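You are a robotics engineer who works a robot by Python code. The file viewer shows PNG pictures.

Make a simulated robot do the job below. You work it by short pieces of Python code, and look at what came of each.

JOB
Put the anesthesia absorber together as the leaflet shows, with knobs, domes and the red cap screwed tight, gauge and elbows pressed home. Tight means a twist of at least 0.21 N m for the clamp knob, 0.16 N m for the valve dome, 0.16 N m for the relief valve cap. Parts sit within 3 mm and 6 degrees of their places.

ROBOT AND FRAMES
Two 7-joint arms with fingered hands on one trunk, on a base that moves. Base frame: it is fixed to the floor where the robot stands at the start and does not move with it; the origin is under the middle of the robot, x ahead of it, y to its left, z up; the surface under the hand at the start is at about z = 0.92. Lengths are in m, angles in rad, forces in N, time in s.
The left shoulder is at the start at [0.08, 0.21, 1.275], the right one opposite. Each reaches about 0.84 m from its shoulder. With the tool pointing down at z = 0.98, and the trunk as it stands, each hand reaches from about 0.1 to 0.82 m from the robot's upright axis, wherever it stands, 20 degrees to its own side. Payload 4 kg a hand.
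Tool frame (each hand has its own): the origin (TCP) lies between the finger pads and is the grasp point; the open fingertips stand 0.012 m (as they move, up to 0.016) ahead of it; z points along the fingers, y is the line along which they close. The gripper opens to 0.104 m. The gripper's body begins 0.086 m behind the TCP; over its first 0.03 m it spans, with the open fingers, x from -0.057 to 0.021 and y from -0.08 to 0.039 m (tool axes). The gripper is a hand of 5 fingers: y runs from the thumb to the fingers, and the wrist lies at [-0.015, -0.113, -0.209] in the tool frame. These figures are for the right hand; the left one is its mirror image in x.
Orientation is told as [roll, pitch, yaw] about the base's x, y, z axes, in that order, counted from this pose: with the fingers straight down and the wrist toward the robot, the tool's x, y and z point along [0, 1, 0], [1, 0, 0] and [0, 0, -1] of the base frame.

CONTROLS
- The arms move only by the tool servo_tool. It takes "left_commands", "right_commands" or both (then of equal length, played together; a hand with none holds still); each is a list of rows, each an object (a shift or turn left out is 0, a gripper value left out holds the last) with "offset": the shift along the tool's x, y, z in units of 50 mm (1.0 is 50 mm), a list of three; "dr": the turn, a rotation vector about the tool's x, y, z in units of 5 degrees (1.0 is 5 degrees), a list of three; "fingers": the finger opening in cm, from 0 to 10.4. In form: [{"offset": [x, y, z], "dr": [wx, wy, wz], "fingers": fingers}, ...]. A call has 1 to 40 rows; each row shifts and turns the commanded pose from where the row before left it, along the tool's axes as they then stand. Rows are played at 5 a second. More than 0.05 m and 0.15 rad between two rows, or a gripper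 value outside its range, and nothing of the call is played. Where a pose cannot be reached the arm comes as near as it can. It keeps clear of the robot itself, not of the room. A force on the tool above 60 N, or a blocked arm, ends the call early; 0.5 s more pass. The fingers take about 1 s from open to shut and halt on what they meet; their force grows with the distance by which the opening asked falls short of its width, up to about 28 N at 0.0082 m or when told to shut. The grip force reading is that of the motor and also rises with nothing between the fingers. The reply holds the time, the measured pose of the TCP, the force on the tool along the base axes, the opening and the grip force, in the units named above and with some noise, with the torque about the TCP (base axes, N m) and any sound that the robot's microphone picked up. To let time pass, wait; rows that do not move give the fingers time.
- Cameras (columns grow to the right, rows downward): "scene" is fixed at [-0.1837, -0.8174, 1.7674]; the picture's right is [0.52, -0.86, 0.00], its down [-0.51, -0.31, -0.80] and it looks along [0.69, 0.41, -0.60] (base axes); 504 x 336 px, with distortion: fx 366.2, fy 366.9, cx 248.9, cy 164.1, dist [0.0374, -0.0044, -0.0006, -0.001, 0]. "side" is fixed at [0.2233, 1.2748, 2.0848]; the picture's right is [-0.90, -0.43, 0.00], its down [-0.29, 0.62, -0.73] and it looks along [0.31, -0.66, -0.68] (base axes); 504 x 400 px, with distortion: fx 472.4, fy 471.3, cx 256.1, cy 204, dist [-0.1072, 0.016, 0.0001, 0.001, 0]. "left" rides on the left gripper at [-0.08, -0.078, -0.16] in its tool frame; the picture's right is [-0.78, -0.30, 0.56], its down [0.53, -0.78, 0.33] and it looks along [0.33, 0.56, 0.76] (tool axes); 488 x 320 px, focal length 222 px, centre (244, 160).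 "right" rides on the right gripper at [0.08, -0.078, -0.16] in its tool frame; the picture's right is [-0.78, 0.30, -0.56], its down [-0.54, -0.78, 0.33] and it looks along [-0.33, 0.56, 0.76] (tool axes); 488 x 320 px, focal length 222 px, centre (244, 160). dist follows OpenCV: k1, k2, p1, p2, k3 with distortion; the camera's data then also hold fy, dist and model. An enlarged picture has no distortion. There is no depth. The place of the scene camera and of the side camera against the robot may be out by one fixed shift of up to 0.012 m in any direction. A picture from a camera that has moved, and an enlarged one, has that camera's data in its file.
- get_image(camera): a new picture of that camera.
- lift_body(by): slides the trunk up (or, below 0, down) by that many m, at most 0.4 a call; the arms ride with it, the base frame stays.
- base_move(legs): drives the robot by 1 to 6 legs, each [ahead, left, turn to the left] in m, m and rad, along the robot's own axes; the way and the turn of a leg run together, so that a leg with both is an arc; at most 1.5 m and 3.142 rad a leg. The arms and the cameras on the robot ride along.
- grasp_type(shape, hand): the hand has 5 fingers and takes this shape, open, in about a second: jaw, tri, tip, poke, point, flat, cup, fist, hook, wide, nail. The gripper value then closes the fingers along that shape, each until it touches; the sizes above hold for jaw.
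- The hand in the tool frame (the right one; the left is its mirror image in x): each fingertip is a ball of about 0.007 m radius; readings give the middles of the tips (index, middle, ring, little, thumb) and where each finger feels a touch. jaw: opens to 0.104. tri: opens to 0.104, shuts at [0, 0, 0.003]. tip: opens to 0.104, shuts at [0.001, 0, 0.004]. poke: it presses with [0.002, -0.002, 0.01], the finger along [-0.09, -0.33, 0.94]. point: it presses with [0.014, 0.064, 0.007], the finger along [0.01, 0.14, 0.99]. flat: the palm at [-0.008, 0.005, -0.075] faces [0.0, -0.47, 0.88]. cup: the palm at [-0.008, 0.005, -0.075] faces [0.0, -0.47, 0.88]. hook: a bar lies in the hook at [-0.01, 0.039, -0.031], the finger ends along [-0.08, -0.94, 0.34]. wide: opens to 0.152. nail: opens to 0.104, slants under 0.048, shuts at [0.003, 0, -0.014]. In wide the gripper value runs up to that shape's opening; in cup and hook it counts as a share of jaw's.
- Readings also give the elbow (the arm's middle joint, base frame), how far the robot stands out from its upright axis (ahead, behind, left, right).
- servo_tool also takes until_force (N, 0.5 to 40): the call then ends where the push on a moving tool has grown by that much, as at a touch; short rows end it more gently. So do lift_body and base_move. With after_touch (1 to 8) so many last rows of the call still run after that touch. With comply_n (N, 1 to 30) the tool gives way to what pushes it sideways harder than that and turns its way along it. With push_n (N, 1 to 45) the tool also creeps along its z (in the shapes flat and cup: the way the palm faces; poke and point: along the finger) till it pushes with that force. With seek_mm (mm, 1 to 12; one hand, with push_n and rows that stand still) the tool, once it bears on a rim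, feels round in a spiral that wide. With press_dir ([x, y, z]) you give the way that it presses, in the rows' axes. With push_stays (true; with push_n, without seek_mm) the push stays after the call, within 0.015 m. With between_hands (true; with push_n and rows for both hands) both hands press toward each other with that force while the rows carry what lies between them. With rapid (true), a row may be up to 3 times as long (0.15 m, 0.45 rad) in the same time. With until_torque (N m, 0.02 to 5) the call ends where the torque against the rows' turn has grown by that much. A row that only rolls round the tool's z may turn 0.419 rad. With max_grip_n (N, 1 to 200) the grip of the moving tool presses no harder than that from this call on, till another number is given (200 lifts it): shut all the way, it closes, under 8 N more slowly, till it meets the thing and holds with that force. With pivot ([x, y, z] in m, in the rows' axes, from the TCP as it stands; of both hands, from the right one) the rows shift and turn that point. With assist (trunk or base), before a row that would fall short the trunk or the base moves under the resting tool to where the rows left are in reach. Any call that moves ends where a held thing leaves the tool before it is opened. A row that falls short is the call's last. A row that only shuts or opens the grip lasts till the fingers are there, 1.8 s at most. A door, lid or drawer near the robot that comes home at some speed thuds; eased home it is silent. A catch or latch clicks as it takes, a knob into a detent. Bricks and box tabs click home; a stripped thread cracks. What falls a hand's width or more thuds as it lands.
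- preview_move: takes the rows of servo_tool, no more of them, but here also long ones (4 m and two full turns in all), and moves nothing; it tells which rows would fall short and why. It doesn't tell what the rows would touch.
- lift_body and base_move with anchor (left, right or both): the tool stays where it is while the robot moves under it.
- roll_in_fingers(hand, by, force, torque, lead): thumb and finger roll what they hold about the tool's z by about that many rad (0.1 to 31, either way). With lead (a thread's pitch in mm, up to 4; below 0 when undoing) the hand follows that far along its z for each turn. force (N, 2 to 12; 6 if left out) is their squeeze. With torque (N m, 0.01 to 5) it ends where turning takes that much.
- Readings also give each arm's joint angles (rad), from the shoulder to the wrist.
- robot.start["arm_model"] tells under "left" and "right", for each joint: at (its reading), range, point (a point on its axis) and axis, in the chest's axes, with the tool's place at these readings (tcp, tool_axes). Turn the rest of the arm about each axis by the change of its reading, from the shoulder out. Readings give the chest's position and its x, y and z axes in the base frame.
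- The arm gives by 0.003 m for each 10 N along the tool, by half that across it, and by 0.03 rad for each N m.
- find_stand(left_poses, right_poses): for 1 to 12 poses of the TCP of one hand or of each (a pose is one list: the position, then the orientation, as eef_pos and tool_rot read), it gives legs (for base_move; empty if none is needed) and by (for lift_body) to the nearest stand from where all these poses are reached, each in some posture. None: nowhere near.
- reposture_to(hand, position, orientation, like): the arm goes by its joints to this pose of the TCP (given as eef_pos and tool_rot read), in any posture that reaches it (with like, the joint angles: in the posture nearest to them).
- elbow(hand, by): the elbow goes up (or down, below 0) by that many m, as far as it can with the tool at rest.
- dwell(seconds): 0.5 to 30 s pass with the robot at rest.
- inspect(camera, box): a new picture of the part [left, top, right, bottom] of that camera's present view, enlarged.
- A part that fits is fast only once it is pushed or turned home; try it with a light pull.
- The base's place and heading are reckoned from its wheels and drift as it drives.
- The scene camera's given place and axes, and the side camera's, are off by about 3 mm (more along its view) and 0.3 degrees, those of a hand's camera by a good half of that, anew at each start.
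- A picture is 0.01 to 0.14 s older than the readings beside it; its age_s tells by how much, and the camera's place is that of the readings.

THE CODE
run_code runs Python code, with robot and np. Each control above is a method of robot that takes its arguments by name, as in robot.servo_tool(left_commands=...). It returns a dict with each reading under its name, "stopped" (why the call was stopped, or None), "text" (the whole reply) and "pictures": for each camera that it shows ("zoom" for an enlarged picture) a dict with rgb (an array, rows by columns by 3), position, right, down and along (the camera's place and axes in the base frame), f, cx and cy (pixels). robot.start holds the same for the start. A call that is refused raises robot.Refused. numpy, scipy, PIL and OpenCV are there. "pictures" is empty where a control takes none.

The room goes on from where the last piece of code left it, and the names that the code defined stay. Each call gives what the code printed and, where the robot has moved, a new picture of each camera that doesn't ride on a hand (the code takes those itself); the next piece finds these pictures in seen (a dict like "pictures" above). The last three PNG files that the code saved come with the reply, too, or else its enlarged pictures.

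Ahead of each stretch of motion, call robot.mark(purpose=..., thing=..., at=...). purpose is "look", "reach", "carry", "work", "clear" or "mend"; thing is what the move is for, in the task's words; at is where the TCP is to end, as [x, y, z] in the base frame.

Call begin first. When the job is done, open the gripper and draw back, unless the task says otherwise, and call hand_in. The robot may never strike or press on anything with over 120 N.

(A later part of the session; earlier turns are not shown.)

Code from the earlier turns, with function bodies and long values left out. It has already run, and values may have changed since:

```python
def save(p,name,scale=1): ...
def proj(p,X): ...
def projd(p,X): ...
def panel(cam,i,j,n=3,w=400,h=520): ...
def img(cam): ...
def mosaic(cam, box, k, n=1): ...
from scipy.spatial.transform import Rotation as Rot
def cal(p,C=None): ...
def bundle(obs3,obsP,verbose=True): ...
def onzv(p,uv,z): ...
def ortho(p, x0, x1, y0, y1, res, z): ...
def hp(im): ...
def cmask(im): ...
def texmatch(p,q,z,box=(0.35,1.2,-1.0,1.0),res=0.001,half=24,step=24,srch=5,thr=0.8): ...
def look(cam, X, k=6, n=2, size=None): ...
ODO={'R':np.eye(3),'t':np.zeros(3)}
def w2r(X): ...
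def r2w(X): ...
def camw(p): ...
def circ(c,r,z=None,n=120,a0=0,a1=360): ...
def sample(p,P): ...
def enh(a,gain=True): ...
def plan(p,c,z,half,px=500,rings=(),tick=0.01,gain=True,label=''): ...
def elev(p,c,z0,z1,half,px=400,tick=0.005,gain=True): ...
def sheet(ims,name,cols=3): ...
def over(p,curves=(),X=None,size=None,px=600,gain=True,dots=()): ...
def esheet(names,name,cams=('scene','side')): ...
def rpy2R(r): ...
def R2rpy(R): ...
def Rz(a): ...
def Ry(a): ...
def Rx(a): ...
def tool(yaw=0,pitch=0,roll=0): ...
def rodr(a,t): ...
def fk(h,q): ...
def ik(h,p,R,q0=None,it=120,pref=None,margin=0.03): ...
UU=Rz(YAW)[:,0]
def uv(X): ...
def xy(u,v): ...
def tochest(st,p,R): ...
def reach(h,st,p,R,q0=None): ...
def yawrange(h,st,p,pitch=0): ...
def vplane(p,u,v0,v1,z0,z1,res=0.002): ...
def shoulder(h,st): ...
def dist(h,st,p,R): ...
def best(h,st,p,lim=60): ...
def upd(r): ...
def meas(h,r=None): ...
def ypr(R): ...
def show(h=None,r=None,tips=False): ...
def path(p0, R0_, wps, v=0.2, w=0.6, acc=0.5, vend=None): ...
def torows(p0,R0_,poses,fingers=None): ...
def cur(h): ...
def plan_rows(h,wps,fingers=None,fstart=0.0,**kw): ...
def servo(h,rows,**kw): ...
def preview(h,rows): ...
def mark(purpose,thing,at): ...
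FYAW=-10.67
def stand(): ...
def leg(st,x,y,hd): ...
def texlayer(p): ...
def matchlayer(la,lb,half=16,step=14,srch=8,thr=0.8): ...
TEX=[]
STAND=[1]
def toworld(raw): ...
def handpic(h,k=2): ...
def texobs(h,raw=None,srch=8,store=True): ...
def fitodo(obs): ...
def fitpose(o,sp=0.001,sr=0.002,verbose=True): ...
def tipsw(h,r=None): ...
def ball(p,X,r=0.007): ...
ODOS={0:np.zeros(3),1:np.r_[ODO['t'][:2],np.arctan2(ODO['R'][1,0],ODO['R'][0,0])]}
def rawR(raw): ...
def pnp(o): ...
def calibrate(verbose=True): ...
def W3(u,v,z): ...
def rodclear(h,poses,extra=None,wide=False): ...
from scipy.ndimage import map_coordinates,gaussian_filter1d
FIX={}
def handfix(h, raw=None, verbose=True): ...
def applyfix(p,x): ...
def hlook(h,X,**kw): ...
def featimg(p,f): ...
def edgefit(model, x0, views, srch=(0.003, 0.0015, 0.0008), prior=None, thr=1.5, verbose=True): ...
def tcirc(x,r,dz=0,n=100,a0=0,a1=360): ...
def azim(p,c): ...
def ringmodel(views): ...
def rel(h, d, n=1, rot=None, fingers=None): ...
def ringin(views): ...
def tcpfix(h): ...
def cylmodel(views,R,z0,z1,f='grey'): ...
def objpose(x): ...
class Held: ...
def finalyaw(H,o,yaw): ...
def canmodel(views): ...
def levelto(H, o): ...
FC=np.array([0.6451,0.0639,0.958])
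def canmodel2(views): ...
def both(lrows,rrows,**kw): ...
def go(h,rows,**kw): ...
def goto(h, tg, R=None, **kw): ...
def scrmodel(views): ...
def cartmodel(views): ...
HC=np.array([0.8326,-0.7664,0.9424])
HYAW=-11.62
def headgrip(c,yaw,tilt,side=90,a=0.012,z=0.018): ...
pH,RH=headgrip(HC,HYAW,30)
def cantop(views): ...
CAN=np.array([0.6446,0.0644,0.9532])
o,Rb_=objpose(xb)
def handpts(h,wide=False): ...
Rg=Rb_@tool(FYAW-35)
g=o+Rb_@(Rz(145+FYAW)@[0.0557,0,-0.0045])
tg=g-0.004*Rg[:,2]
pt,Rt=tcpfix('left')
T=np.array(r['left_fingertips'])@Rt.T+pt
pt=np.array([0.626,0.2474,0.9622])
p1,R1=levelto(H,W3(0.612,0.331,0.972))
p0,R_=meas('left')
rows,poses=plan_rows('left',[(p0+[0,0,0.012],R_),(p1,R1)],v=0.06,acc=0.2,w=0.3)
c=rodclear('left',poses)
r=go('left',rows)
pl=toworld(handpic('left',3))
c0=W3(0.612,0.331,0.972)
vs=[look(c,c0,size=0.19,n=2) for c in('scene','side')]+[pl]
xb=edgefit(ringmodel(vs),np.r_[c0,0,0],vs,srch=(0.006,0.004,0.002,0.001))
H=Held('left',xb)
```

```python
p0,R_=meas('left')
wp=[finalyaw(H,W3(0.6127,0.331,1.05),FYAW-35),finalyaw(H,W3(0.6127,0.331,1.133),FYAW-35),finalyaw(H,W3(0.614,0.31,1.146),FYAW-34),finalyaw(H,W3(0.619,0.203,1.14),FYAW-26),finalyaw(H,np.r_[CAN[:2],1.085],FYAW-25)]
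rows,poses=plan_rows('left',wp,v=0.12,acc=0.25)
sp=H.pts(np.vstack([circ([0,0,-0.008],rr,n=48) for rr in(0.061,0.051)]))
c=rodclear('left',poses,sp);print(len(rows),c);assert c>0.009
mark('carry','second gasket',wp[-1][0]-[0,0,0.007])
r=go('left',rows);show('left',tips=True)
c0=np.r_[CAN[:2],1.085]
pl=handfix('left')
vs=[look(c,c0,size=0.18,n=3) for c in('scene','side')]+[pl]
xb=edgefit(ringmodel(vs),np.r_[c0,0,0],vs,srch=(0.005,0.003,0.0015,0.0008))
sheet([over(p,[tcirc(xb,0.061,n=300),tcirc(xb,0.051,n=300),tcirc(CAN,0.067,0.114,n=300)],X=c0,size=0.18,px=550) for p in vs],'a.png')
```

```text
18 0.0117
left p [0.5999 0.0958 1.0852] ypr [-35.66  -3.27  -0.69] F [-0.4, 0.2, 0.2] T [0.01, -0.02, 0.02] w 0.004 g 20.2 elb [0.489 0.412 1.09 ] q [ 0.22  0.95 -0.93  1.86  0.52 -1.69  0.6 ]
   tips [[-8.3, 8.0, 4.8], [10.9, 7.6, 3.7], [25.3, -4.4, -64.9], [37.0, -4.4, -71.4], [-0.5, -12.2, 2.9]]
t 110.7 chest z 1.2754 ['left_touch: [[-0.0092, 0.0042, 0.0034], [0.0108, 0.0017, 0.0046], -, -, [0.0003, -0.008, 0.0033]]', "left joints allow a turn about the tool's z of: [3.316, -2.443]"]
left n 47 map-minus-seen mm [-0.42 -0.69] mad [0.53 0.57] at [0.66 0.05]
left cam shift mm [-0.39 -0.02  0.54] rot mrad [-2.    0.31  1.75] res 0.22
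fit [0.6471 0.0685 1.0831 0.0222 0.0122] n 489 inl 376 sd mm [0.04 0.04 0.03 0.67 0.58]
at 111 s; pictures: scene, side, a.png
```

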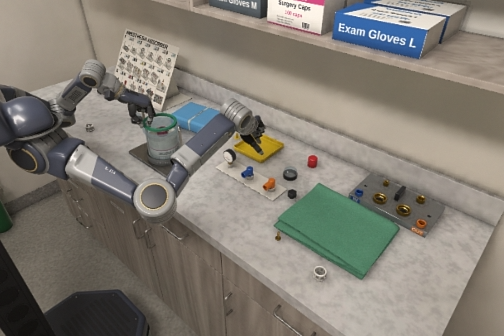

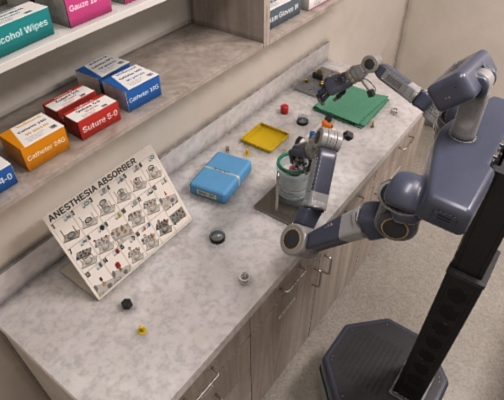

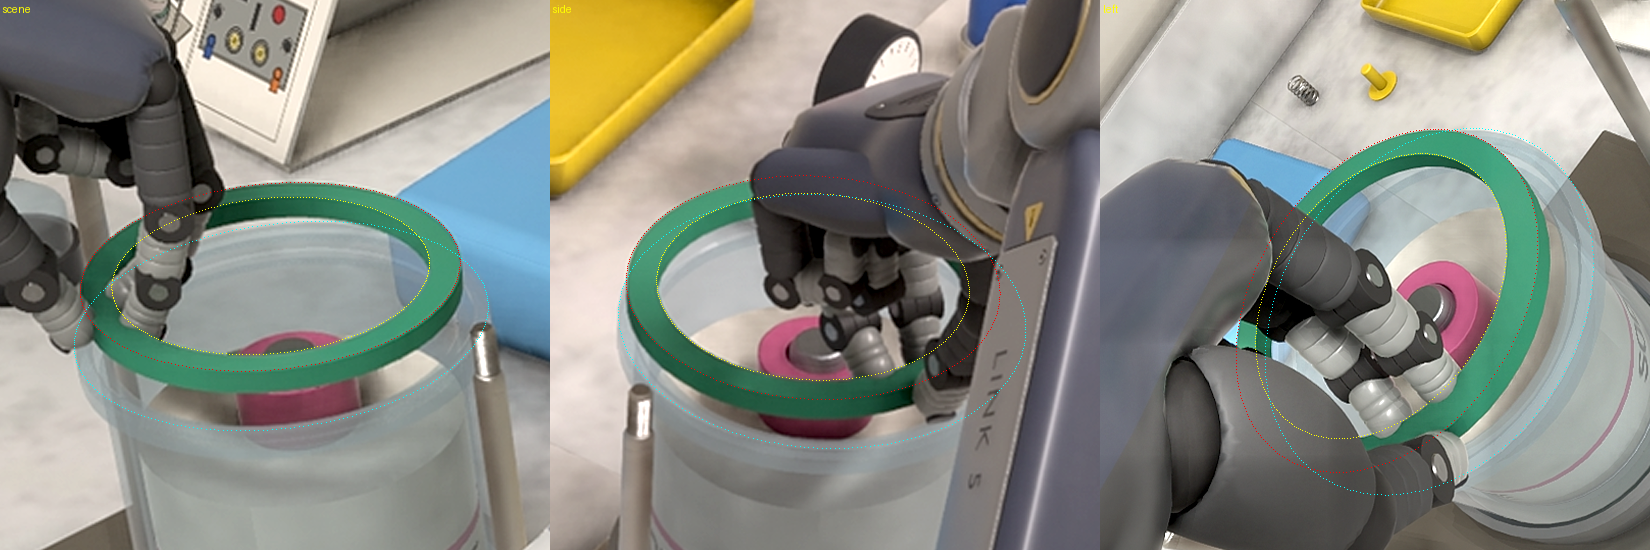

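```python
d=CAN-xb[:3]
rows=rel('left',[d[0],d[1],-0.002],2)+rel('left',[0,0,-0.005],3)
r=servo('left',rows,until_force=2.5);show('left',tips=True)
c0=np.r_[CAN[:2],1.076]
vs=[look(c,c0,size=0.18,n=3) for c in('scene','side')]
xb=edgefit(ringmodel(vs),np.r_[c0,xb[3:]],vs,srch=(0.003,0.0015,0.0008))
sheet([over(p,[tcirc(xb,0.061,n=300),tcirc(xb,0.051,n=300),tcirc(CAN,0.067,0.114,n=300)],X=c0,size=0.18,px=500) for p in vs],'a.png')
```

```text
left p [0.5966 0.0931 1.0781] ypr [-35.66  -3.27  -0.69] F [0.1, 0.1, -0.3] T [-0.01, 0.02, -0.03] w 0.0037 g 20.3 elb [0.483 0.41  1.084] q [ 0.21  0.93 -0.95  1.86  0.5  -1.68  0.61]
   tips [[-8.3, 8.0, 4.8], [10.9, 7.6, 3.7], [25.3, -4.4, -64.9], [37.0, -4.4, -71.4], [1.4, -11.5, 2.3]]
t 112.8 chest z 1.2753 ['left_touch: [[-0.0094, 0.0042, 0.0043], [0.0124, 0.0022, 0.0036], -, -, [0.0006, -0.0082, 0.0029]]', "left joints allow a turn about the tool's z of: [3.491, -2.443]"]
fit [0.6438 0.0634 1.0757 0.0213 0.0168] n 351 inl 241 sd mm [0.07 0.05 0.04 0.79 0.69]
at 113 s; pictures: scene, side, a.png
```

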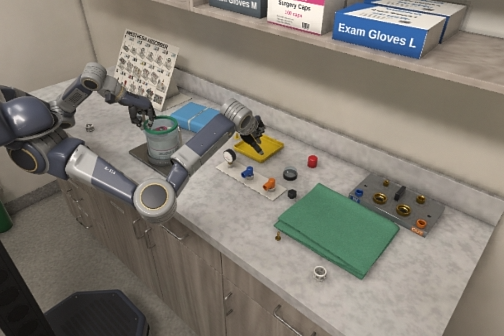

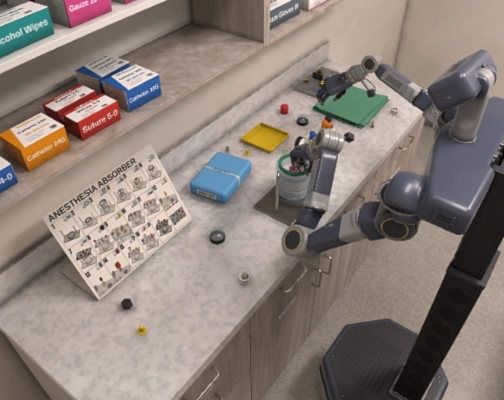

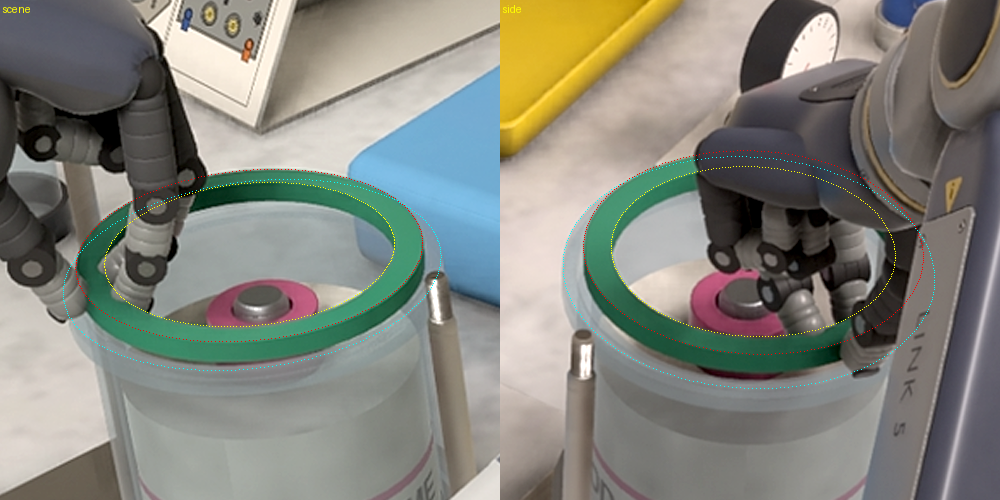

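```python
rows=rel('left',[0.0007,0.0008,-0.0015],1)+[dict(fingers=2.8)]
r=servo('left',rows);show('left')
c0=np.r_[CAN[:2],1.071]
vs=[look(c,c0,size=0.18,n=3) for c in('scene','side')]
def ringtop(views):
    def m(x,vi):
        a=azim(views[vi],x)
        return [(tcirc(x,0.061,0,70,a+100,a+260),'green',0),(tcirc(x,0.051,0,60,a-70,a+70),'green',0),(tcirc(x,0.051,-0.008,60,a+110,a+250),'green',0)]
    return m
xb=edgefit(ringtop(vs),np.r_[c0,0,0],vs,srch=(0.003,0.0015,0.0008))
sheet([over(p,[tcirc(xb,0.061,n=300),tcirc(xb,0.051,n=300),tcirc(CAN,0.067,0.114,n=300)],X=c0,size=0.18,px=500) for p in vs],'a.png')
```

```text
left p [0.5965 0.0921 1.0768] ypr [-35.66  -3.27  -0.69] F [0.3, 0.0, -0.1] T [-0.01, 0.01, 0.0] w 0.0283 g 0.1 elb [0.482 0.408 1.085] q [ 0.21  0.92 -0.95  1.86  0.5  -1.68  0.6 ]
t 114.4 chest z 1.2753 ["left joints allow a turn about the tool's z of: [3.491, -2.443]"]
fit [ 0.6446  0.0646  1.0709 -0.0022 -0.0008] n 289 inl 199 sd mm [0.06 0.05 0.05 0.83 0.69]
at 114 s; pictures: scene, side, a.png
```

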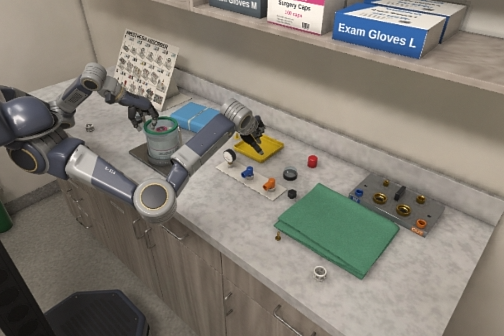

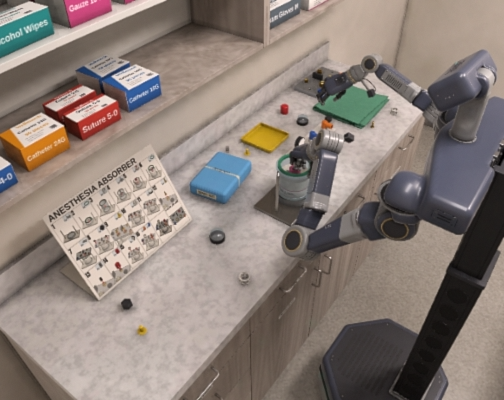

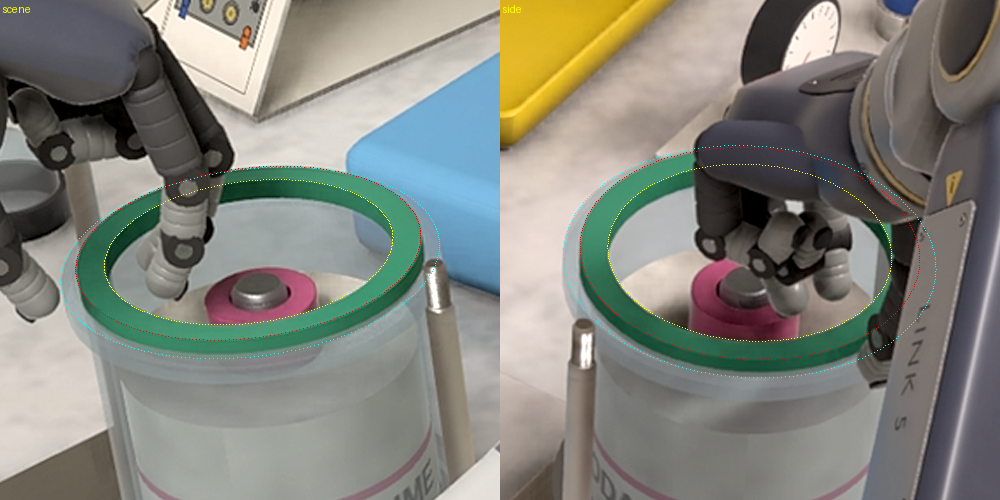

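```python
st=stand();Rb=Rz(st[2]);p0,R_=meas('left')
pP=Rb@[0.45,0.42,1.16]+[st[0],st[1],0]
mark('clear','second gasket',pP)
rows,poses=plan_rows('left',[(p0+[-0.002,0,0.05],R_),(W3(0.555,0.33,1.155),tool(FYAW-10)),(pP,tool(FYAW+30))],v=0.22,acc=0.4,fingers=5.0,fstart=0.5)
c=rodclear('left',poses);print(c);assert c>0.012
r=go('left',rows);show('left')
calibrate()
st=stand();L=leg(st,*xy(0.155,-0.575),FYAW+35);print(L)
# sweep of hands and elbows during the drive
for k in('left_eef_pos','right_eef_pos','left_elbow','right_elbow'):
    pb=Rz(-st[2])@(r2w(r[k])-[st[0],st[1],0]);out=[]
    for t in np.linspace(1e-3,1,7):
        th=L[2]*t;Vm=np.array([[np.sin(th),-(1-np.cos(th))],[1-np.cos(th),np.sin(th)]])/th
        b=np.r_[st[:2],0]+Rz(st[2])@np.r_[Vm@np.array(L[:2])*t,0];P=b+Rz(st[2]+np.degrees(th))@pb;out.append(np.round(np.r_[uv(P),P[2]],2).tolist())
    print(k,out)
save(vs[0],'a.png',0.2)
```

```text
0.0354
left p [0.652  0.5306 1.1599] ypr [19.4   0.23  0.17] F [-0.1, 0.2, -0.2] T [0.05, 0.02, -0.02] w 0.0491 g 0.1 elb [0.339 0.668 1.214] q [ 1.4   1.39 -1.05  1.87  1.03 -1.69  0.77]
t 118.3 chest z 1.2755 ["left joints allow a turn about the tool's z of: [2.269, -0.873]"]
left [ 1.1 -0.7  2.6  1.   0.2  1. ] right [ 3.  -0.2 -0.6 -1.1  1.6  2.1] odo [-2.  -1.6 -2.2]
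[-0.190334780441432, -0.7905584328209427, 0.6098786060389331]
left_eef_pos [[0.54, 0.65, 1.16], [0.47, 0.56, 1.16], [0.41, 0.46, 1.16], [0.36, 0.36, 1.16], [0.32, 0.25, 1.16], [0.29, 0.14, 1.16], [0.28, 0.03, 1.16]]
right_eef_pos [[0.72, -0.2, 1.1], [0.73, -0.27, 1.1], [0.76, -0.33, 1.1], [0.79, -0.39, 1.1], [0.82, -0.45, 1.1], [0.86, -0.51, 1.1], [0.91, -0.56, 1.1]]
left_elbow [[0.2, 0.72, 1.21], [0.13, 0.6, 1.21], [0.07, 0.47, 1.21], [0.02, 0.33, 1.21], [-0.02, 0.19, 1.21], [-0.04, 0.04, 1.21], [-0.04, -0.1, 1.21]]
right_elbow [[0.29, -0.25, 1.18], [0.32, -0.36, 1.18], [0.35, -0.47, 1.18], [0.4, -0.57, 1.18], [0.45, -0.67, 1.18], [0.52, -0.76, 1.18], [0.59, -0.84, 1.18]]
at 118 s; pictures: scene, side, a.png
```

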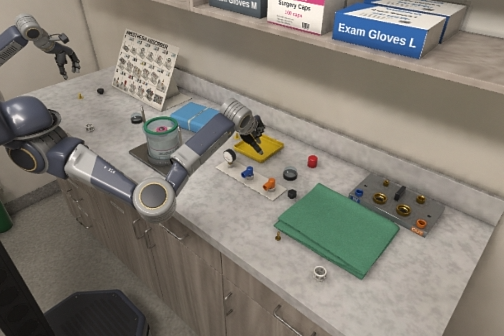

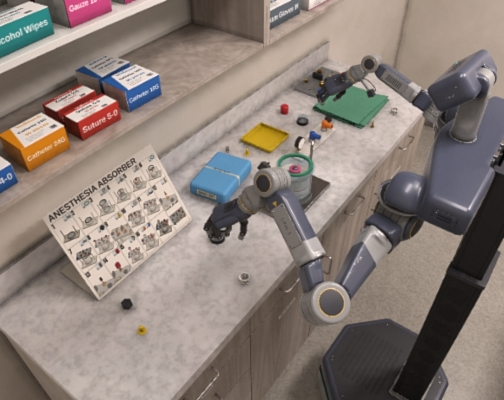

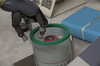

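```python
def drive(u,v,hd):
    st=stand();L=leg(st,*xy(u,v),FYAW+hd)
    r=upd(robot.base_move(legs=[L]))
    k=STAND[0];STAND[0]=max(ODOS)+1;ODOS[STAND[0]]=ODOS[k].copy();FIX.clear()
    return r
def relocate(hands=('left','right'),srch=22):
    raws={h:handpic(h,3) for h in hands}
    oo=[o for o in(texobs(h,raws[h],srch=srch,store=False) for h in hands) if o and len(o['uv'])>15]
    fitodo(oo)
    ODOS[STAND[0]]=np.r_[ODO['t'][:2],np.arctan2(ODO['R'][1,0],ODO['R'][0,0])]
    for h in hands: texobs(h,raws[h])
    calibrate();st=stand();print('stand',uv(st),st[2]-FYAW)
    return raws
mark('reach','absorber head',pH)
r=drive(0.155,-0.575,35);show()
raws=relocate()
save(raws['right'],'a.png',0.7)
```

```text
left p [ 0.268  -0.0304  1.1578] ypr [53.21  0.23 -0.11] F [-0.5, 0.5, -0.6] T [0.0, 0.02, 0.0] w 0.0491 g 0.0 elb [-0.069 -0.09   1.214] q [ 1.4   1.39 -1.05  1.87  1.03 -1.69  0.77]
right p [ 0.76   -0.7434  1.1007] ypr [ 77.56   0.4  -29.91] F [-0.1, 0.6, -0.8] T [-0.02, 0.04, -0.04] w 0.0396 g 0.1 elb [ 0.389 -0.95   1.18 ] q [ 1.08  1.28 -1.06  1.21  1.4  -1.17 -1.18]
t 122.8 chest z 1.276 []
left n 593 map-minus-seen mm [-4.85 11.77] mad [1.36 0.91] at [0.72 0.63]
right n 213 map-minus-seen mm [4.36 4.76] mad [0.34 0.38] at [ 0.88 -0.52]
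odo [-1.9474  4.3673] 0.3180763648772196 med res mm 0.4140001470373522
left n 612 map-minus-seen mm [0.02 0.53] mad [0.19 1.04] at [0.72 0.64]
right n 19 map-minus-seen mm [ 0.15 -7.41] mad [0.06 0.04] at [ 0.9  -0.58]
left [ 0.9 -0.6  2.6  0.8  0.1  0.8] right [ 2.8 -0.3 -0.7 -1.1  1.5  1.8] odo [-2.  -0.7  5.5]
stand [ 0.1402 -0.5828] 34.24857824045539
at 123 s; pictures: scene, side, a.png
```

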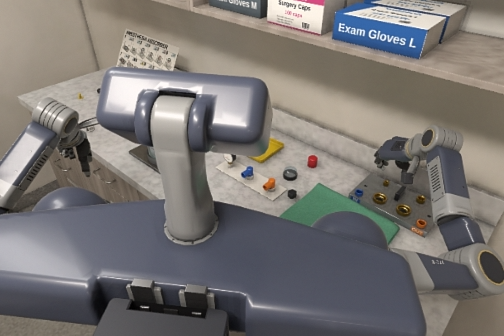

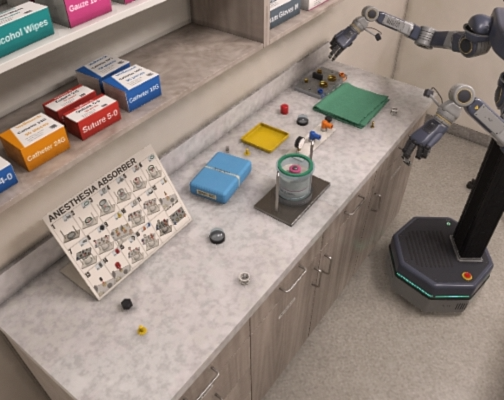

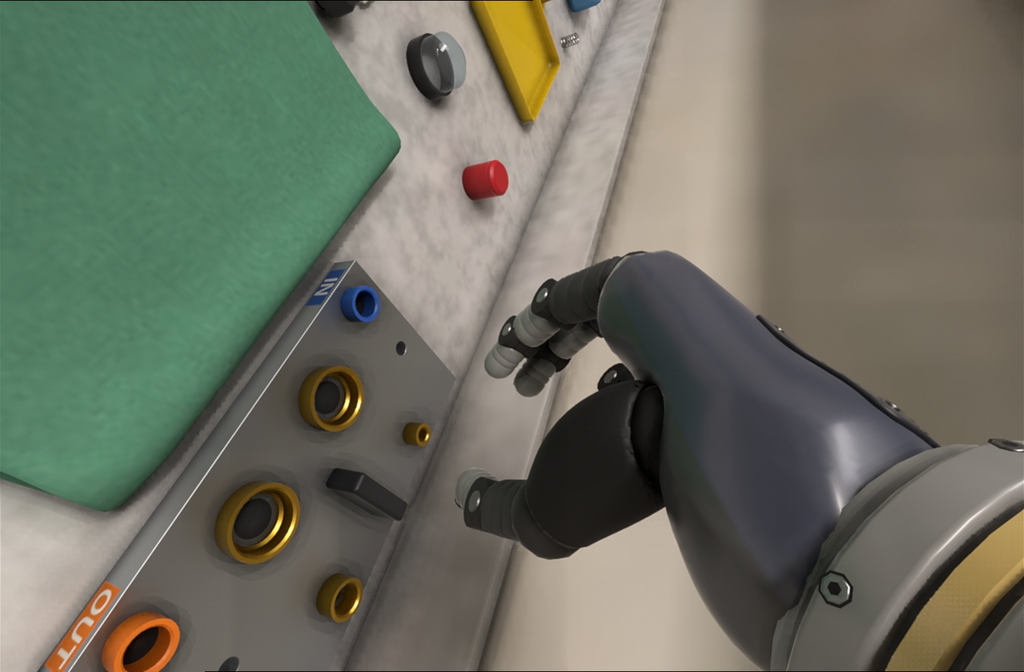

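```python
TEX.pop();texobs('right',raws['right'],srch=16);calibrate()
TEX.pop();o=texobs('right',raws['right']);calibrate()
FIX['right']=fitpose(o,0.0008,0.002)
pr=applyfix(toworld(raws['right']),FIX['right'])
VH=[look('scene',[0.832,-0.766,0.945],size=0.25,n=4),look('side',[0.832,-0.766,0.945],size=0.25,n=4),pr]
def HW(a,b,z,c=None,yaw=None): return (HC if c is None else c)+Rz(HYAW if yaw is None else yaw)@[a,b,z]
FE={'vL':(-0.037,0.040,0.012,0.021),'vR':(-0.037,-0.040,0.012,0.021),'in':(-0.0565,0.104,0.012,0.0125),'out':(-0.0565,-0.104,0.012,0.0125),'g':(0.050,0.060,0.014,0.009),'rel':(0.050,-0.060,0.014,0.013),'hL':(0,0.108,0,0.006),'hR':(0,-0.108,0,0.006)}
ims=[]
for k in('vL','vR','rel','g','in'):
    a,b,z,R=FE[k];c=HW(a,b,z)
    ims+=[plan(hlook('right',c,size=0.07),c,c[2],R*1.35,px=330,rings=(R,),tick=0.005,label=k)]
for k in('vL','vR','rel','g','in'):
    a,b,z,R=FE[k];c=HW(a,b,z)
    ims+=[plan(look('scene',c,n=3),c,c[2],R*1.35,px=330,rings=(R,),tick=0.005,label=k)]
for k in('vL','vR','rel','g','in'):
    a,b,z,R=FE[k];c=HW(a,b,z)
    ims+=[plan(look('side',c,n=3),c,c[2],R*1.35,px=330,rings=(R,),tick=0.005,label=k)]
sheet(ims,'a.png',5)
```

```text
right n 194 map-minus-seen mm [ 0.65 -2.75] mad [0.12 0.2 ] at [ 0.88 -0.51]
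left [ 0.8 -0.5  2.6  0.8  0.1  0.9] right [ 2.6 -0.2 -0.7 -1.   1.6  1.8] odo [-1.8 -1.7  6.6]
right n 206 map-minus-seen mm [-0.1 -2.6] mad [0.11 0.18] at [ 0.88 -0.51]
left [ 0.8 -0.5  2.6  0.8  0.1  0.9] right [ 2.6 -0.2 -0.7 -1.   1.6  1.8] odo [-1.8 -1.7  6.7]
right cam shift mm [ 0.41 -1.34 -0.61] rot mrad [-1.9  -0.93 -0.12] res 0.07
at 123 s; pictures: a.png
```

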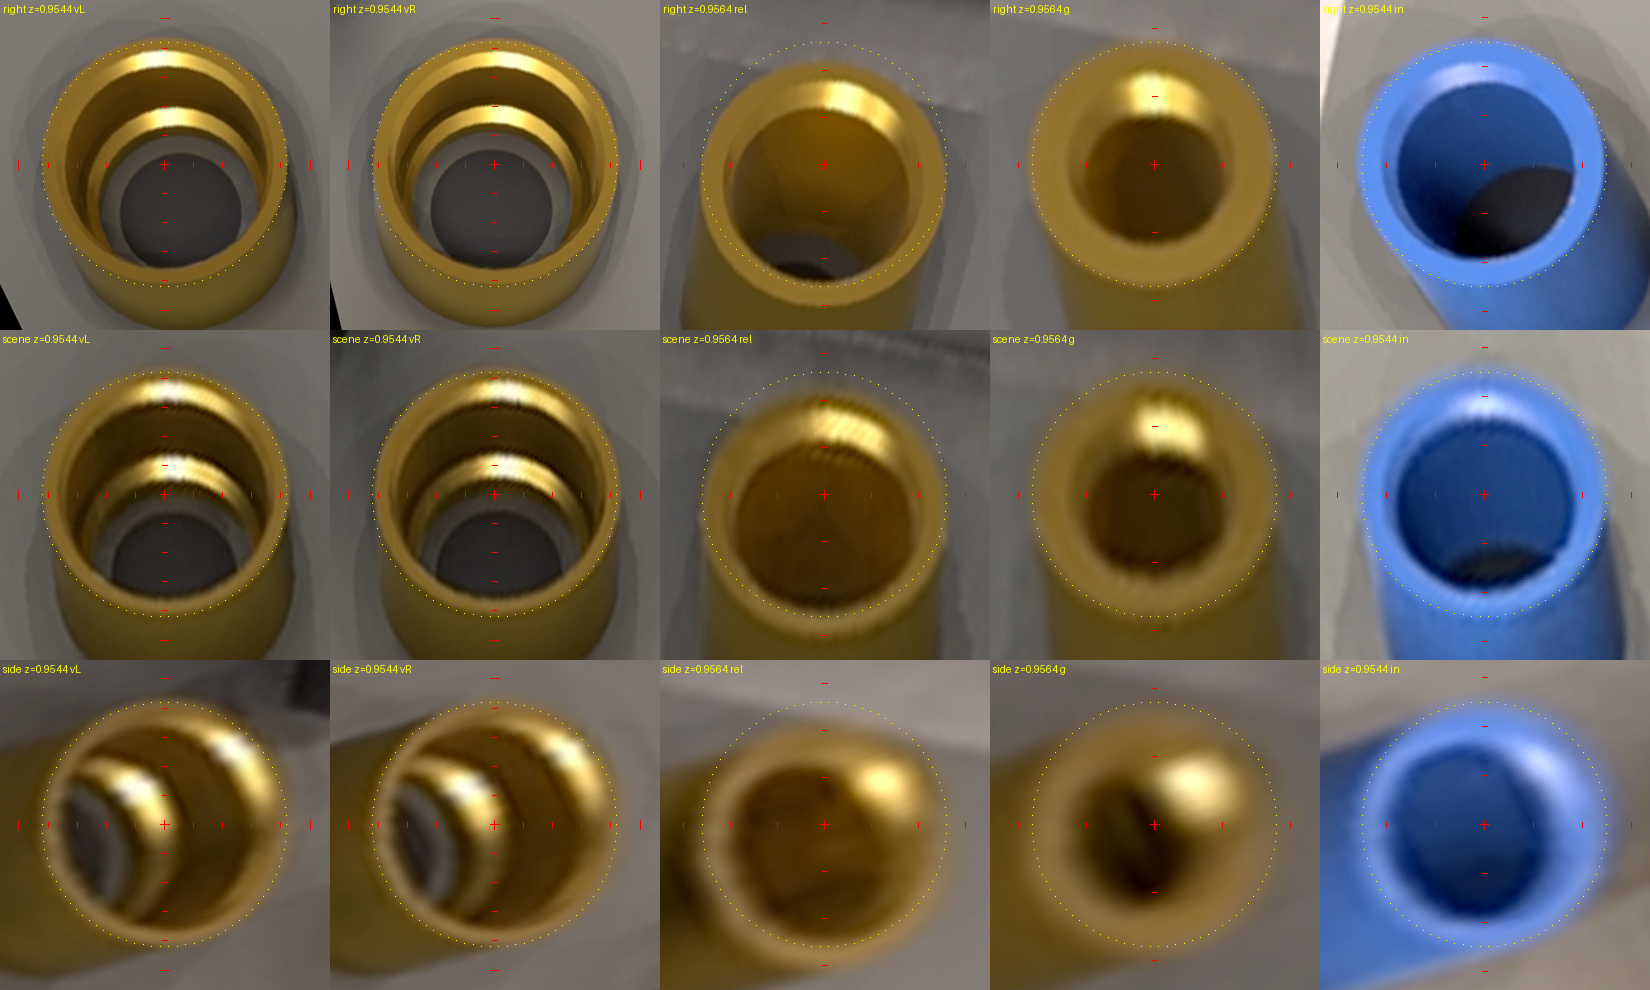

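```python
FE['rel']=(0.048,-0.060,0.014,0.013)
FEAT={'vL':'yellow','vR':'yellow','g':'yellow','rel':'yellow','in':'blue','out':'red','hL':'log','hR':'log'}
def hpose(x): return np.array(x[:3]),Rot.from_rotvec([x[3],x[4],0]).as_matrix()@Rz(np.degrees(x[5]))
def seg(p,q,n=40): return np.linspace(p,q,n)
def headcurves(x,p,keys=None,edges=True):
    c,R=hpose(x);out=[]
    cam=R.T@(cal(p)['position']-c)
    for k in(keys or FE):
        a,b,z,r=FE[k];az=np.degrees(np.arctan2(cam[1]-b,cam[0]-a))
        if k[0]=='h': out.append((circ([a,b,0],r,n=24)@R.T+c,'log',0))
        else:
            out.append((circ([a,b,z],r,n=24,a0=az+100,a1=az+260)@R.T+c,FEAT[k],0))
            out.append((circ([a,b,0],r,n=24,a0=az-75,a1=az+75)@R.T+c,FEAT[k],0))
    if edges:
        A,B=0.075,0.13
        if cam[0]<A: out.append((seg([A,-B*.95,0],[A,B*.95,0])@R.T+c,'log',0))
        if cam[0]<-A: out.append((seg([-A,-B*.95,-0.022],[-A,B*.95,-0.022])@R.T+c,'log',0))
        for s in(-1,1):
            z=-0.022 if s*cam[1]>B else 0
            out.append((seg([-A*.9,s*B,z],[A*.9,s*B,z],25)@R.T+c,'log',0))
    return out
def headmodel(views,**kw): return lambda x,vi: headcurves(x,views[vi],**kw)
VH=[look('scene',HC,size=0.22,n=4),look('side',HC,size=0.22,n=4),pr]
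xh=edgefit(headmodel(VH,edges=False),np.r_[HC,0,0,np.radians(HYAW)],VH,srch=(0.002,0.001,0.0007),thr=0.8)
c,R=hpose(xh);print(np.degrees(xh[5]))
for k in FE:
    a,b,z,r_=FE[k]
    def m(x,vi,k=k,z=z):
        old=FE[k];FE[k]=(x[0],x[1],x[2] if z else 0,x[3]);o=headcurves(xh,VH[vi],[k],False);FE[k]=old;return o
    print(k,end=' ');edgefit(m,[a,b,z,r_],VH,srch=(0.0012,0.0007),thr=0.6,prior=(0.003,0.003,0.002,0.002))
hb=[seg([a0,b0,z0],[a1,b1,z1],60)@R.T+c for(a0,b0,z0,a1,b1,z1) in[(-0.002,s*0.006,z,0.052,s*0.006,z) for s in(-1,1) for z in(0,0.03)]+[(a,s*0.006,0,a,s*0.006,0.03) for s in(-1,1) for a in(-0.002,0.052)]]
sheet([over(p,[np.vstack([cu for cu,_,_ in headcurves(xh,p)]),np.vstack(hb)],X=HC,size=0.3,px=800) for p in(VH[0],VH[2])],'a.png')
```

```text
fit [ 0.8327 -0.7665  0.9426  0.0026  0.0035 -0.201 ] n 902 inl 553 sd mm [0.04 0.03 0.03 0.33 0.47 0.35]
-11.518230873708056
vL fit [-0.0368  0.0401  0.012   0.0208] n 145 inl 122 sd mm [0.07 0.05 0.12 0.06]
vR fit [-0.0369 -0.04    0.0122  0.0208] n 147 inl 120 sd mm [0.08 0.05 0.14 0.06]
in fit [-0.0569  0.1043  0.0122  0.0124] n 148 inl 135 sd mm [0.06 0.05 0.09 0.05]
out fit [-0.0567 -0.1042  0.0117  0.0128] n 138 inl 98 sd mm [0.08 0.05 0.12 0.05]
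g fit [0.0495 0.0601 0.0146 0.0083] n 148 inl 128 sd mm [0.08 0.06 0.11 0.07]
rel fit [ 0.0479 -0.0602  0.0139  0.0128] n 137 inl 117 sd mm [0.09 0.04 0.12 0.06]
hL fit [-0.001   0.1082  0.      0.0053] n 74 inl 55 sd mm [0.08 0.08 2.   0.06]
hR fit [-0.001  -0.1083  0.      0.0054] n 64 inl 48 sd mm [0.08 0.1  2.   0.07]
at 123 s; pictures: a.png
```

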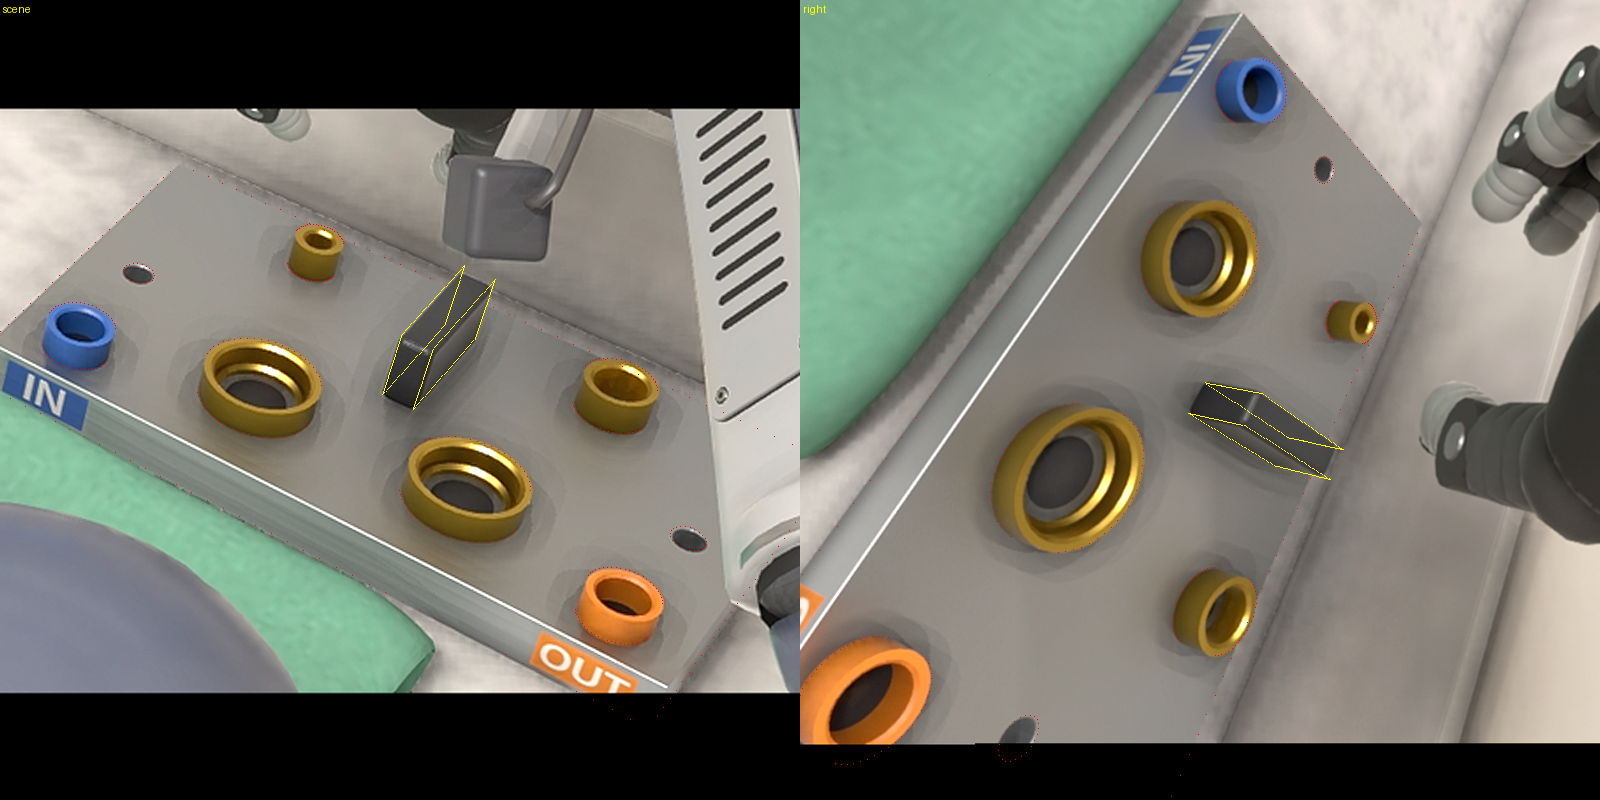

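```python
FE.update(vL=(-0.0369,0.040,0.012,0.0209),vR=(-0.0369,-0.040,0.012,0.0209),g=(0.0497,0.060,0.0143,0.0085),rel=(0.048,-0.060,0.014,0.0129),hL=(-0.0005,0.1082,0,0.0055),hR=(-0.0005,-0.1082,0,0.0055))
FE['in']=(-0.0568,0.1042,0.012,0.0125);FE['out']=(-0.0568,-0.1042,0.012,0.0125)
HC=xh[:3].copy();HYAW=np.degrees(xh[5])
pH,RH=headgrip(HC,HYAW,30,a=0.0125,z=0.0175);pH=pH+0.001*RH[:,1]
pre=pH-0.036*RH[:,2]
rows=goto('right',pre,RH,v=0.15,acc=0.3,fingers=3.4)
r=go('right',rows);show('right',tips=True)
def headfix(h,xh,raw=None):
    # correct the hand camera's pose from the head's known features
    p=toworld(raw or handpic(h,3));c,R=hpose(xh)
    def m(x,vi):
        # moving the camera by x equals moving the model by its inverse
        Rf=Rot.from_rotvec(x[3:]).as_matrix();o=p['position']
        return [((cu-o-x[:3])@Rf+o,f,s) for cu,f,s in headcurves(xh,p,edges=False)]
    x=edgefit(m,np.zeros(6),[p],srch=(0.004,0.002,0.001,0.0006),prior=[0.0005]*3+[0.001]*3,thr=0.6,verbose=False)
    print(h,'head fix mm',np.round(x[:3]*1000,2),'mrad',np.round(x[3:]*1000,2));FIX[h]=x
    return applyfix(p,x)
pr=headfix('right',xh);pt,Rt=tcpfix('right');print(pt,pre)
T=np.array(r['right_fingertips'])@Rt.T+pt
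vs=[look(c,pH+[0,0,0.015],size=0.12,n=3) for c in('scene','side')]+[pr]
sheet([over(p,[np.vstack(hb)]+[ball(p,t) for t in T[[0,1,4]]],X=pH+[0,0,0.015],size=0.12,px=500) for p in vs],'a.png')
```

```text
right p [ 0.8258 -0.7625  0.9939] ypr [ 78.65   0.06 -29.91] F [0.1, 0.2, -0.3] T [0.02, 0.0, -0.01] w 0.0338 g 0.0 elb [ 0.414 -0.907  1.156] q [ 0.93  1.19 -1.03  0.76  1.48 -1.02 -1.58]
   tips [[7.4, 23.4, 3.5], [-8.9, 24.0, 5.0], [-25.4, -7.2, -55.0], [-36.8, -8.7, -61.1], [-0.3, -24.5, 3.0]]
t 124.9 chest z 1.2762 ["right joints allow a turn about the tool's z of: [3.491, -0.698]"]
right head fix mm [-0.19 -2.08 -0.66] mrad [ 0.44 -0.26  0.7 ]
[ 0.8256 -0.7644  0.9933] [ 0.8256 -0.764   0.9947]
at 125 s; pictures: scene, side, a.png
```

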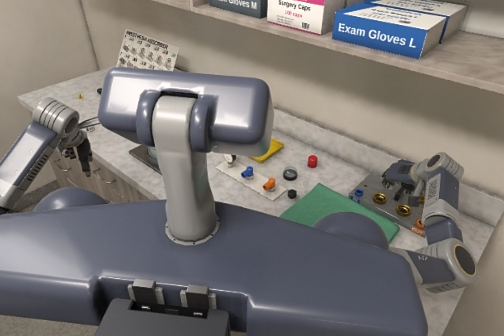

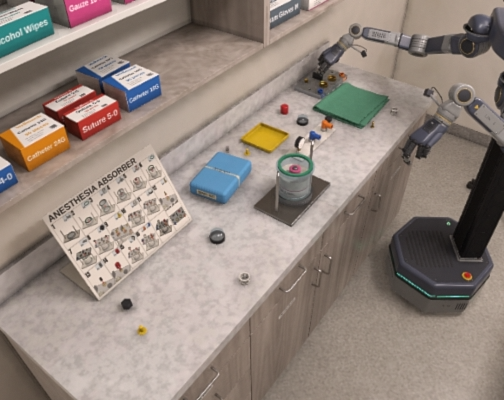

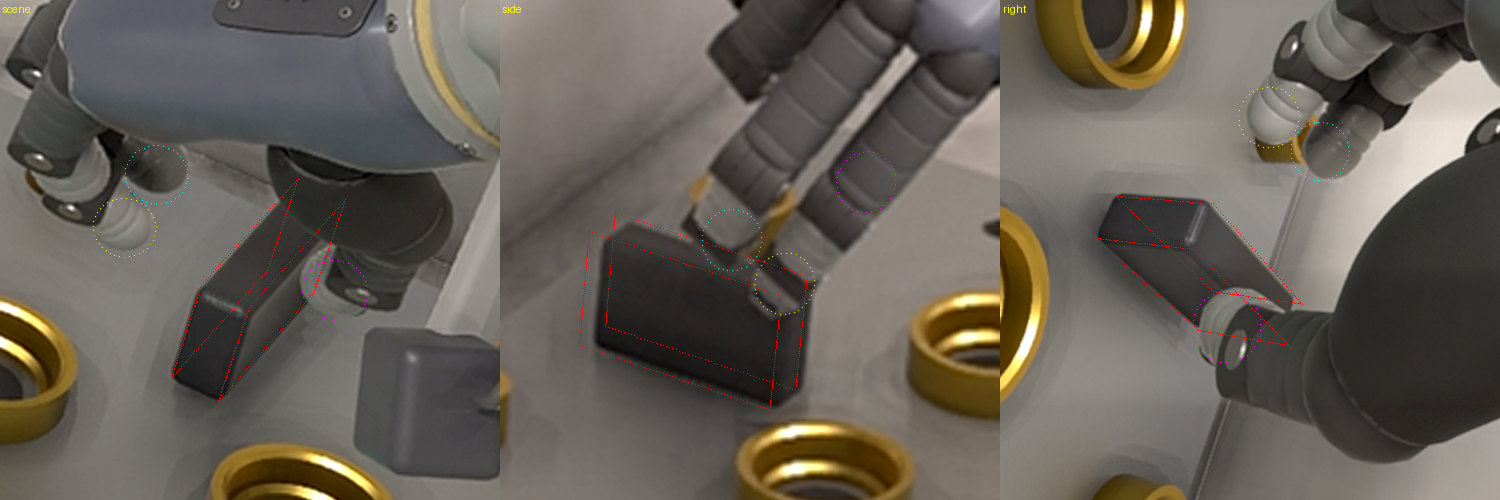

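```python
rows=goto('right',pH,RH,v=0.07,acc=0.2)+[dict(fingers=0.0)]
r=go('right',rows,max_grip_n=200);show('right',tips=True)
mark('carry','absorber head',headgrip([*FC[:2],1.093],FYAW,30)[0])
r=servo('right',rel('right',[0,0,0.004],1)+rel('right',-0.002*UU+[0,0,0.014],3));show('right',tips=True)
x0=xh+[0,0,0.014,0,0,0]
pr=toworld(handpic('right',3))
vs=[look('scene',x0[:3],size=0.22,n=3),look('side',x0[:3],size=0.22,n=3)]
xh2=edgefit(headmodel(vs,edges=False),x0,vs,srch=(0.005,0.003,0.002,0.001),thr=0.8)
print(np.degrees(xh2[3:]))
sheet([over(p,[np.vstack([cu for cu,_,_ in headcurves(xh2,p)])],X=xh2[:3],size=0.3,px=600) for p in vs+[pr]],'a.png')
```

```text
right p [ 0.8435 -0.7663  0.9655] ypr [ 78.19   0.   -30.02] F [0.9, 0.4, -0.5] T [0.03, 0.04, 0.02] w 0.0094 g 28.6 elb [ 0.426 -0.887  1.153] q [ 0.84  1.19 -0.98  0.57  1.52 -0.98 -1.72]
   tips [[9.3, 11.1, 4.4], [-8.6, 10.5, 4.2], [-24.7, -7.4, -56.2], [-35.5, -7.6, -61.2], [-0.1, -15.0, 3.7]]
t 127.8 chest z 1.2761 ['right_touch: [[0.0089, 0.0053, 0.004], [-0.0087, 0.0056, 0.0047], -, -, [0.0008, -0.0084, 0.0028]]', "right joints allow a turn about the tool's z of: [3.142, -0.349]"]
right p [ 0.8413 -0.7664  0.9839] ypr [ 78.19  -0.11 -30.02] F [0.1, -0.5, -11.2] T [0.03, -0.12, 0.0] w 0.0063 g 27.9 elb [ 0.425 -0.896  1.159] q [ 0.87  1.2  -0.98  0.64  1.49 -1.   -1.66]
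   tips [[7.6, 9.0, 2.5], [-4.6, 8.9, 2.5], [-25.3, -5.5, -65.3], [-36.7, -5.1, -71.2], [1.6, -13.9, 3.4]]
t 129.6 chest z 1.2762 ['right_touch: [[0.0077, 0.0045, 0.0028], [-0.0048, 0.0047, 0.0033], -, -, [0.0017, -0.0092, 0.0031]]', "right joints allow a turn about the tool's z of: [3.142, -0.349]"]
fit [ 0.8328 -0.7666  0.9561  0.0016  0.0376 -0.2092] n 252 inl 80 sd mm [0.09 0.08 0.07 0.64 1.12 0.84]
[  0.0921   2.1569 -11.9842]
at 130 s; pictures: scene, side, a.png
```

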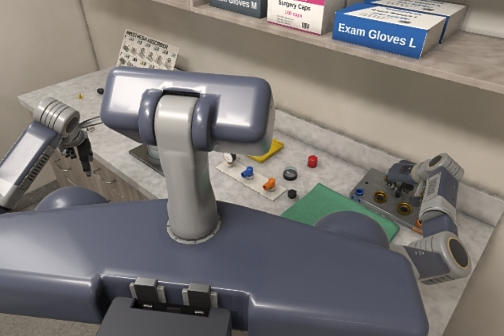

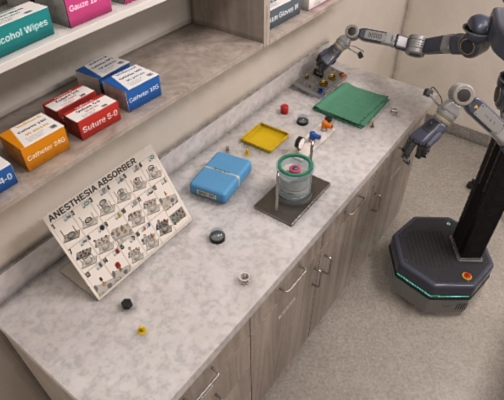

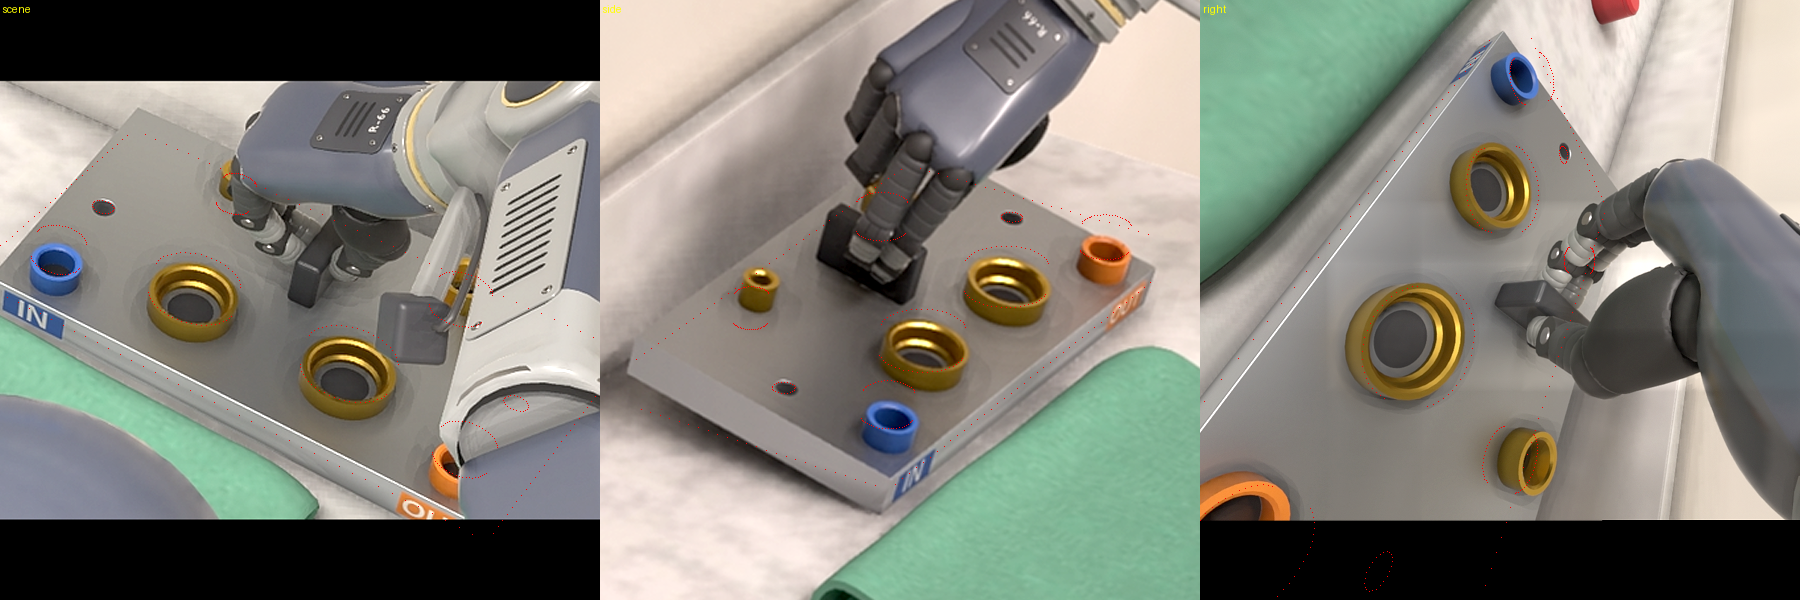

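```python
def bestfit(model,starts,views,**kw):
    out=[]
    for x0 in starts:
        x=edgefit(model,x0,views,verbose=False,**kw);out.append((score(model,x,views),x))
    out.sort(key=lambda t:-t[0]);print('scores',[round(s,2) for s,_ in out],np.round(out[0][1],4));return out[0][1]
def score(model,x,views):
    tot=[]
    for vi,p in enumerate(views):
        q=cal(p);G={}
        for cu,f,sg in model(x,vi):
            if f not in G: G[f]=featimg(p,f)
            u=proj(q,cu);t=np.gradient(u,axis=0);t/=np.linalg.norm(t,axis=1)[:,None]+1e-9;n=np.c_[t[:,1],-t[:,0]]
            a=map_coordinates(G[f],(u+n).T[::-1],order=1,cval=np.nan);b=map_coordinates(G[f],(u-n).T[::-1],order=1,cval=np.nan)
            tot+=list(np.minimum(np.nan_to_num(abs(a-b)),15))
    return np.mean(tot)
def hx(c,pitch,roll=0,yaw=None):
    yaw=HYAW if yaw is None else yaw
    rv=Rz(yaw)@np.radians([roll,pitch,0]);return np.r_[c,rv[:2],np.radians(yaw)]
def hang(x):
    rv=Rz(-np.degrees(x[5]))@[x[3],x[4],0];return 'roll %.2f pitch %.2f yaw %.2f'%(np.degrees(rv[0]),np.degrees(rv[1]),np.degrees(x[5]))
xh2=bestfit(headmodel(vs+[pr],edges=False),[hx([0.8328,-0.7666,0.9561],p) for p in(-4,-6,-8,-10,-12)],vs+[pr],srch=(0.004,0.003,0.002,0.001),thr=0.8)
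print(hang(xh2));c,R=hpose(xh2);print([np.round(c+R@[a,b,-0.022],4) for a in(-0.075,0.075) for b in(-0.13,0.13)])
T=tipsw('right');print((T-c)@R)
sheet([over(p,[np.vstack([cu for cu,_,_ in headcurves(xh2,p)])],X=xh2[:3],size=0.3,px=600) for p in vs+[pr]],'a.png')
```

```text
scores [np.float32(10.88), np.float32(10.88), np.float32(10.88), np.float32(9.35), np.float32(9.35)] [ 0.832  -0.7655  0.957  -0.0361 -0.1745 -0.2015]
roll -0.03 pitch -10.21 yaw -11.54
[array([ 0.7375, -0.8789,  0.9221]), array([ 0.7896, -0.6241,  0.922 ]), array([ 0.8822, -0.9084,  0.9487]), array([ 0.9342, -0.6537,  0.9486])]
[[ 0.0076  0.01    0.0199]
 [ 0.0191  0.0098  0.024 ]
 [ 0.0155 -0.0047  0.0948]
 [ 0.0243 -0.0043  0.1042]
 [ 0.0135 -0.0129  0.021 ]]
at 130 s; pictures: a.png
```

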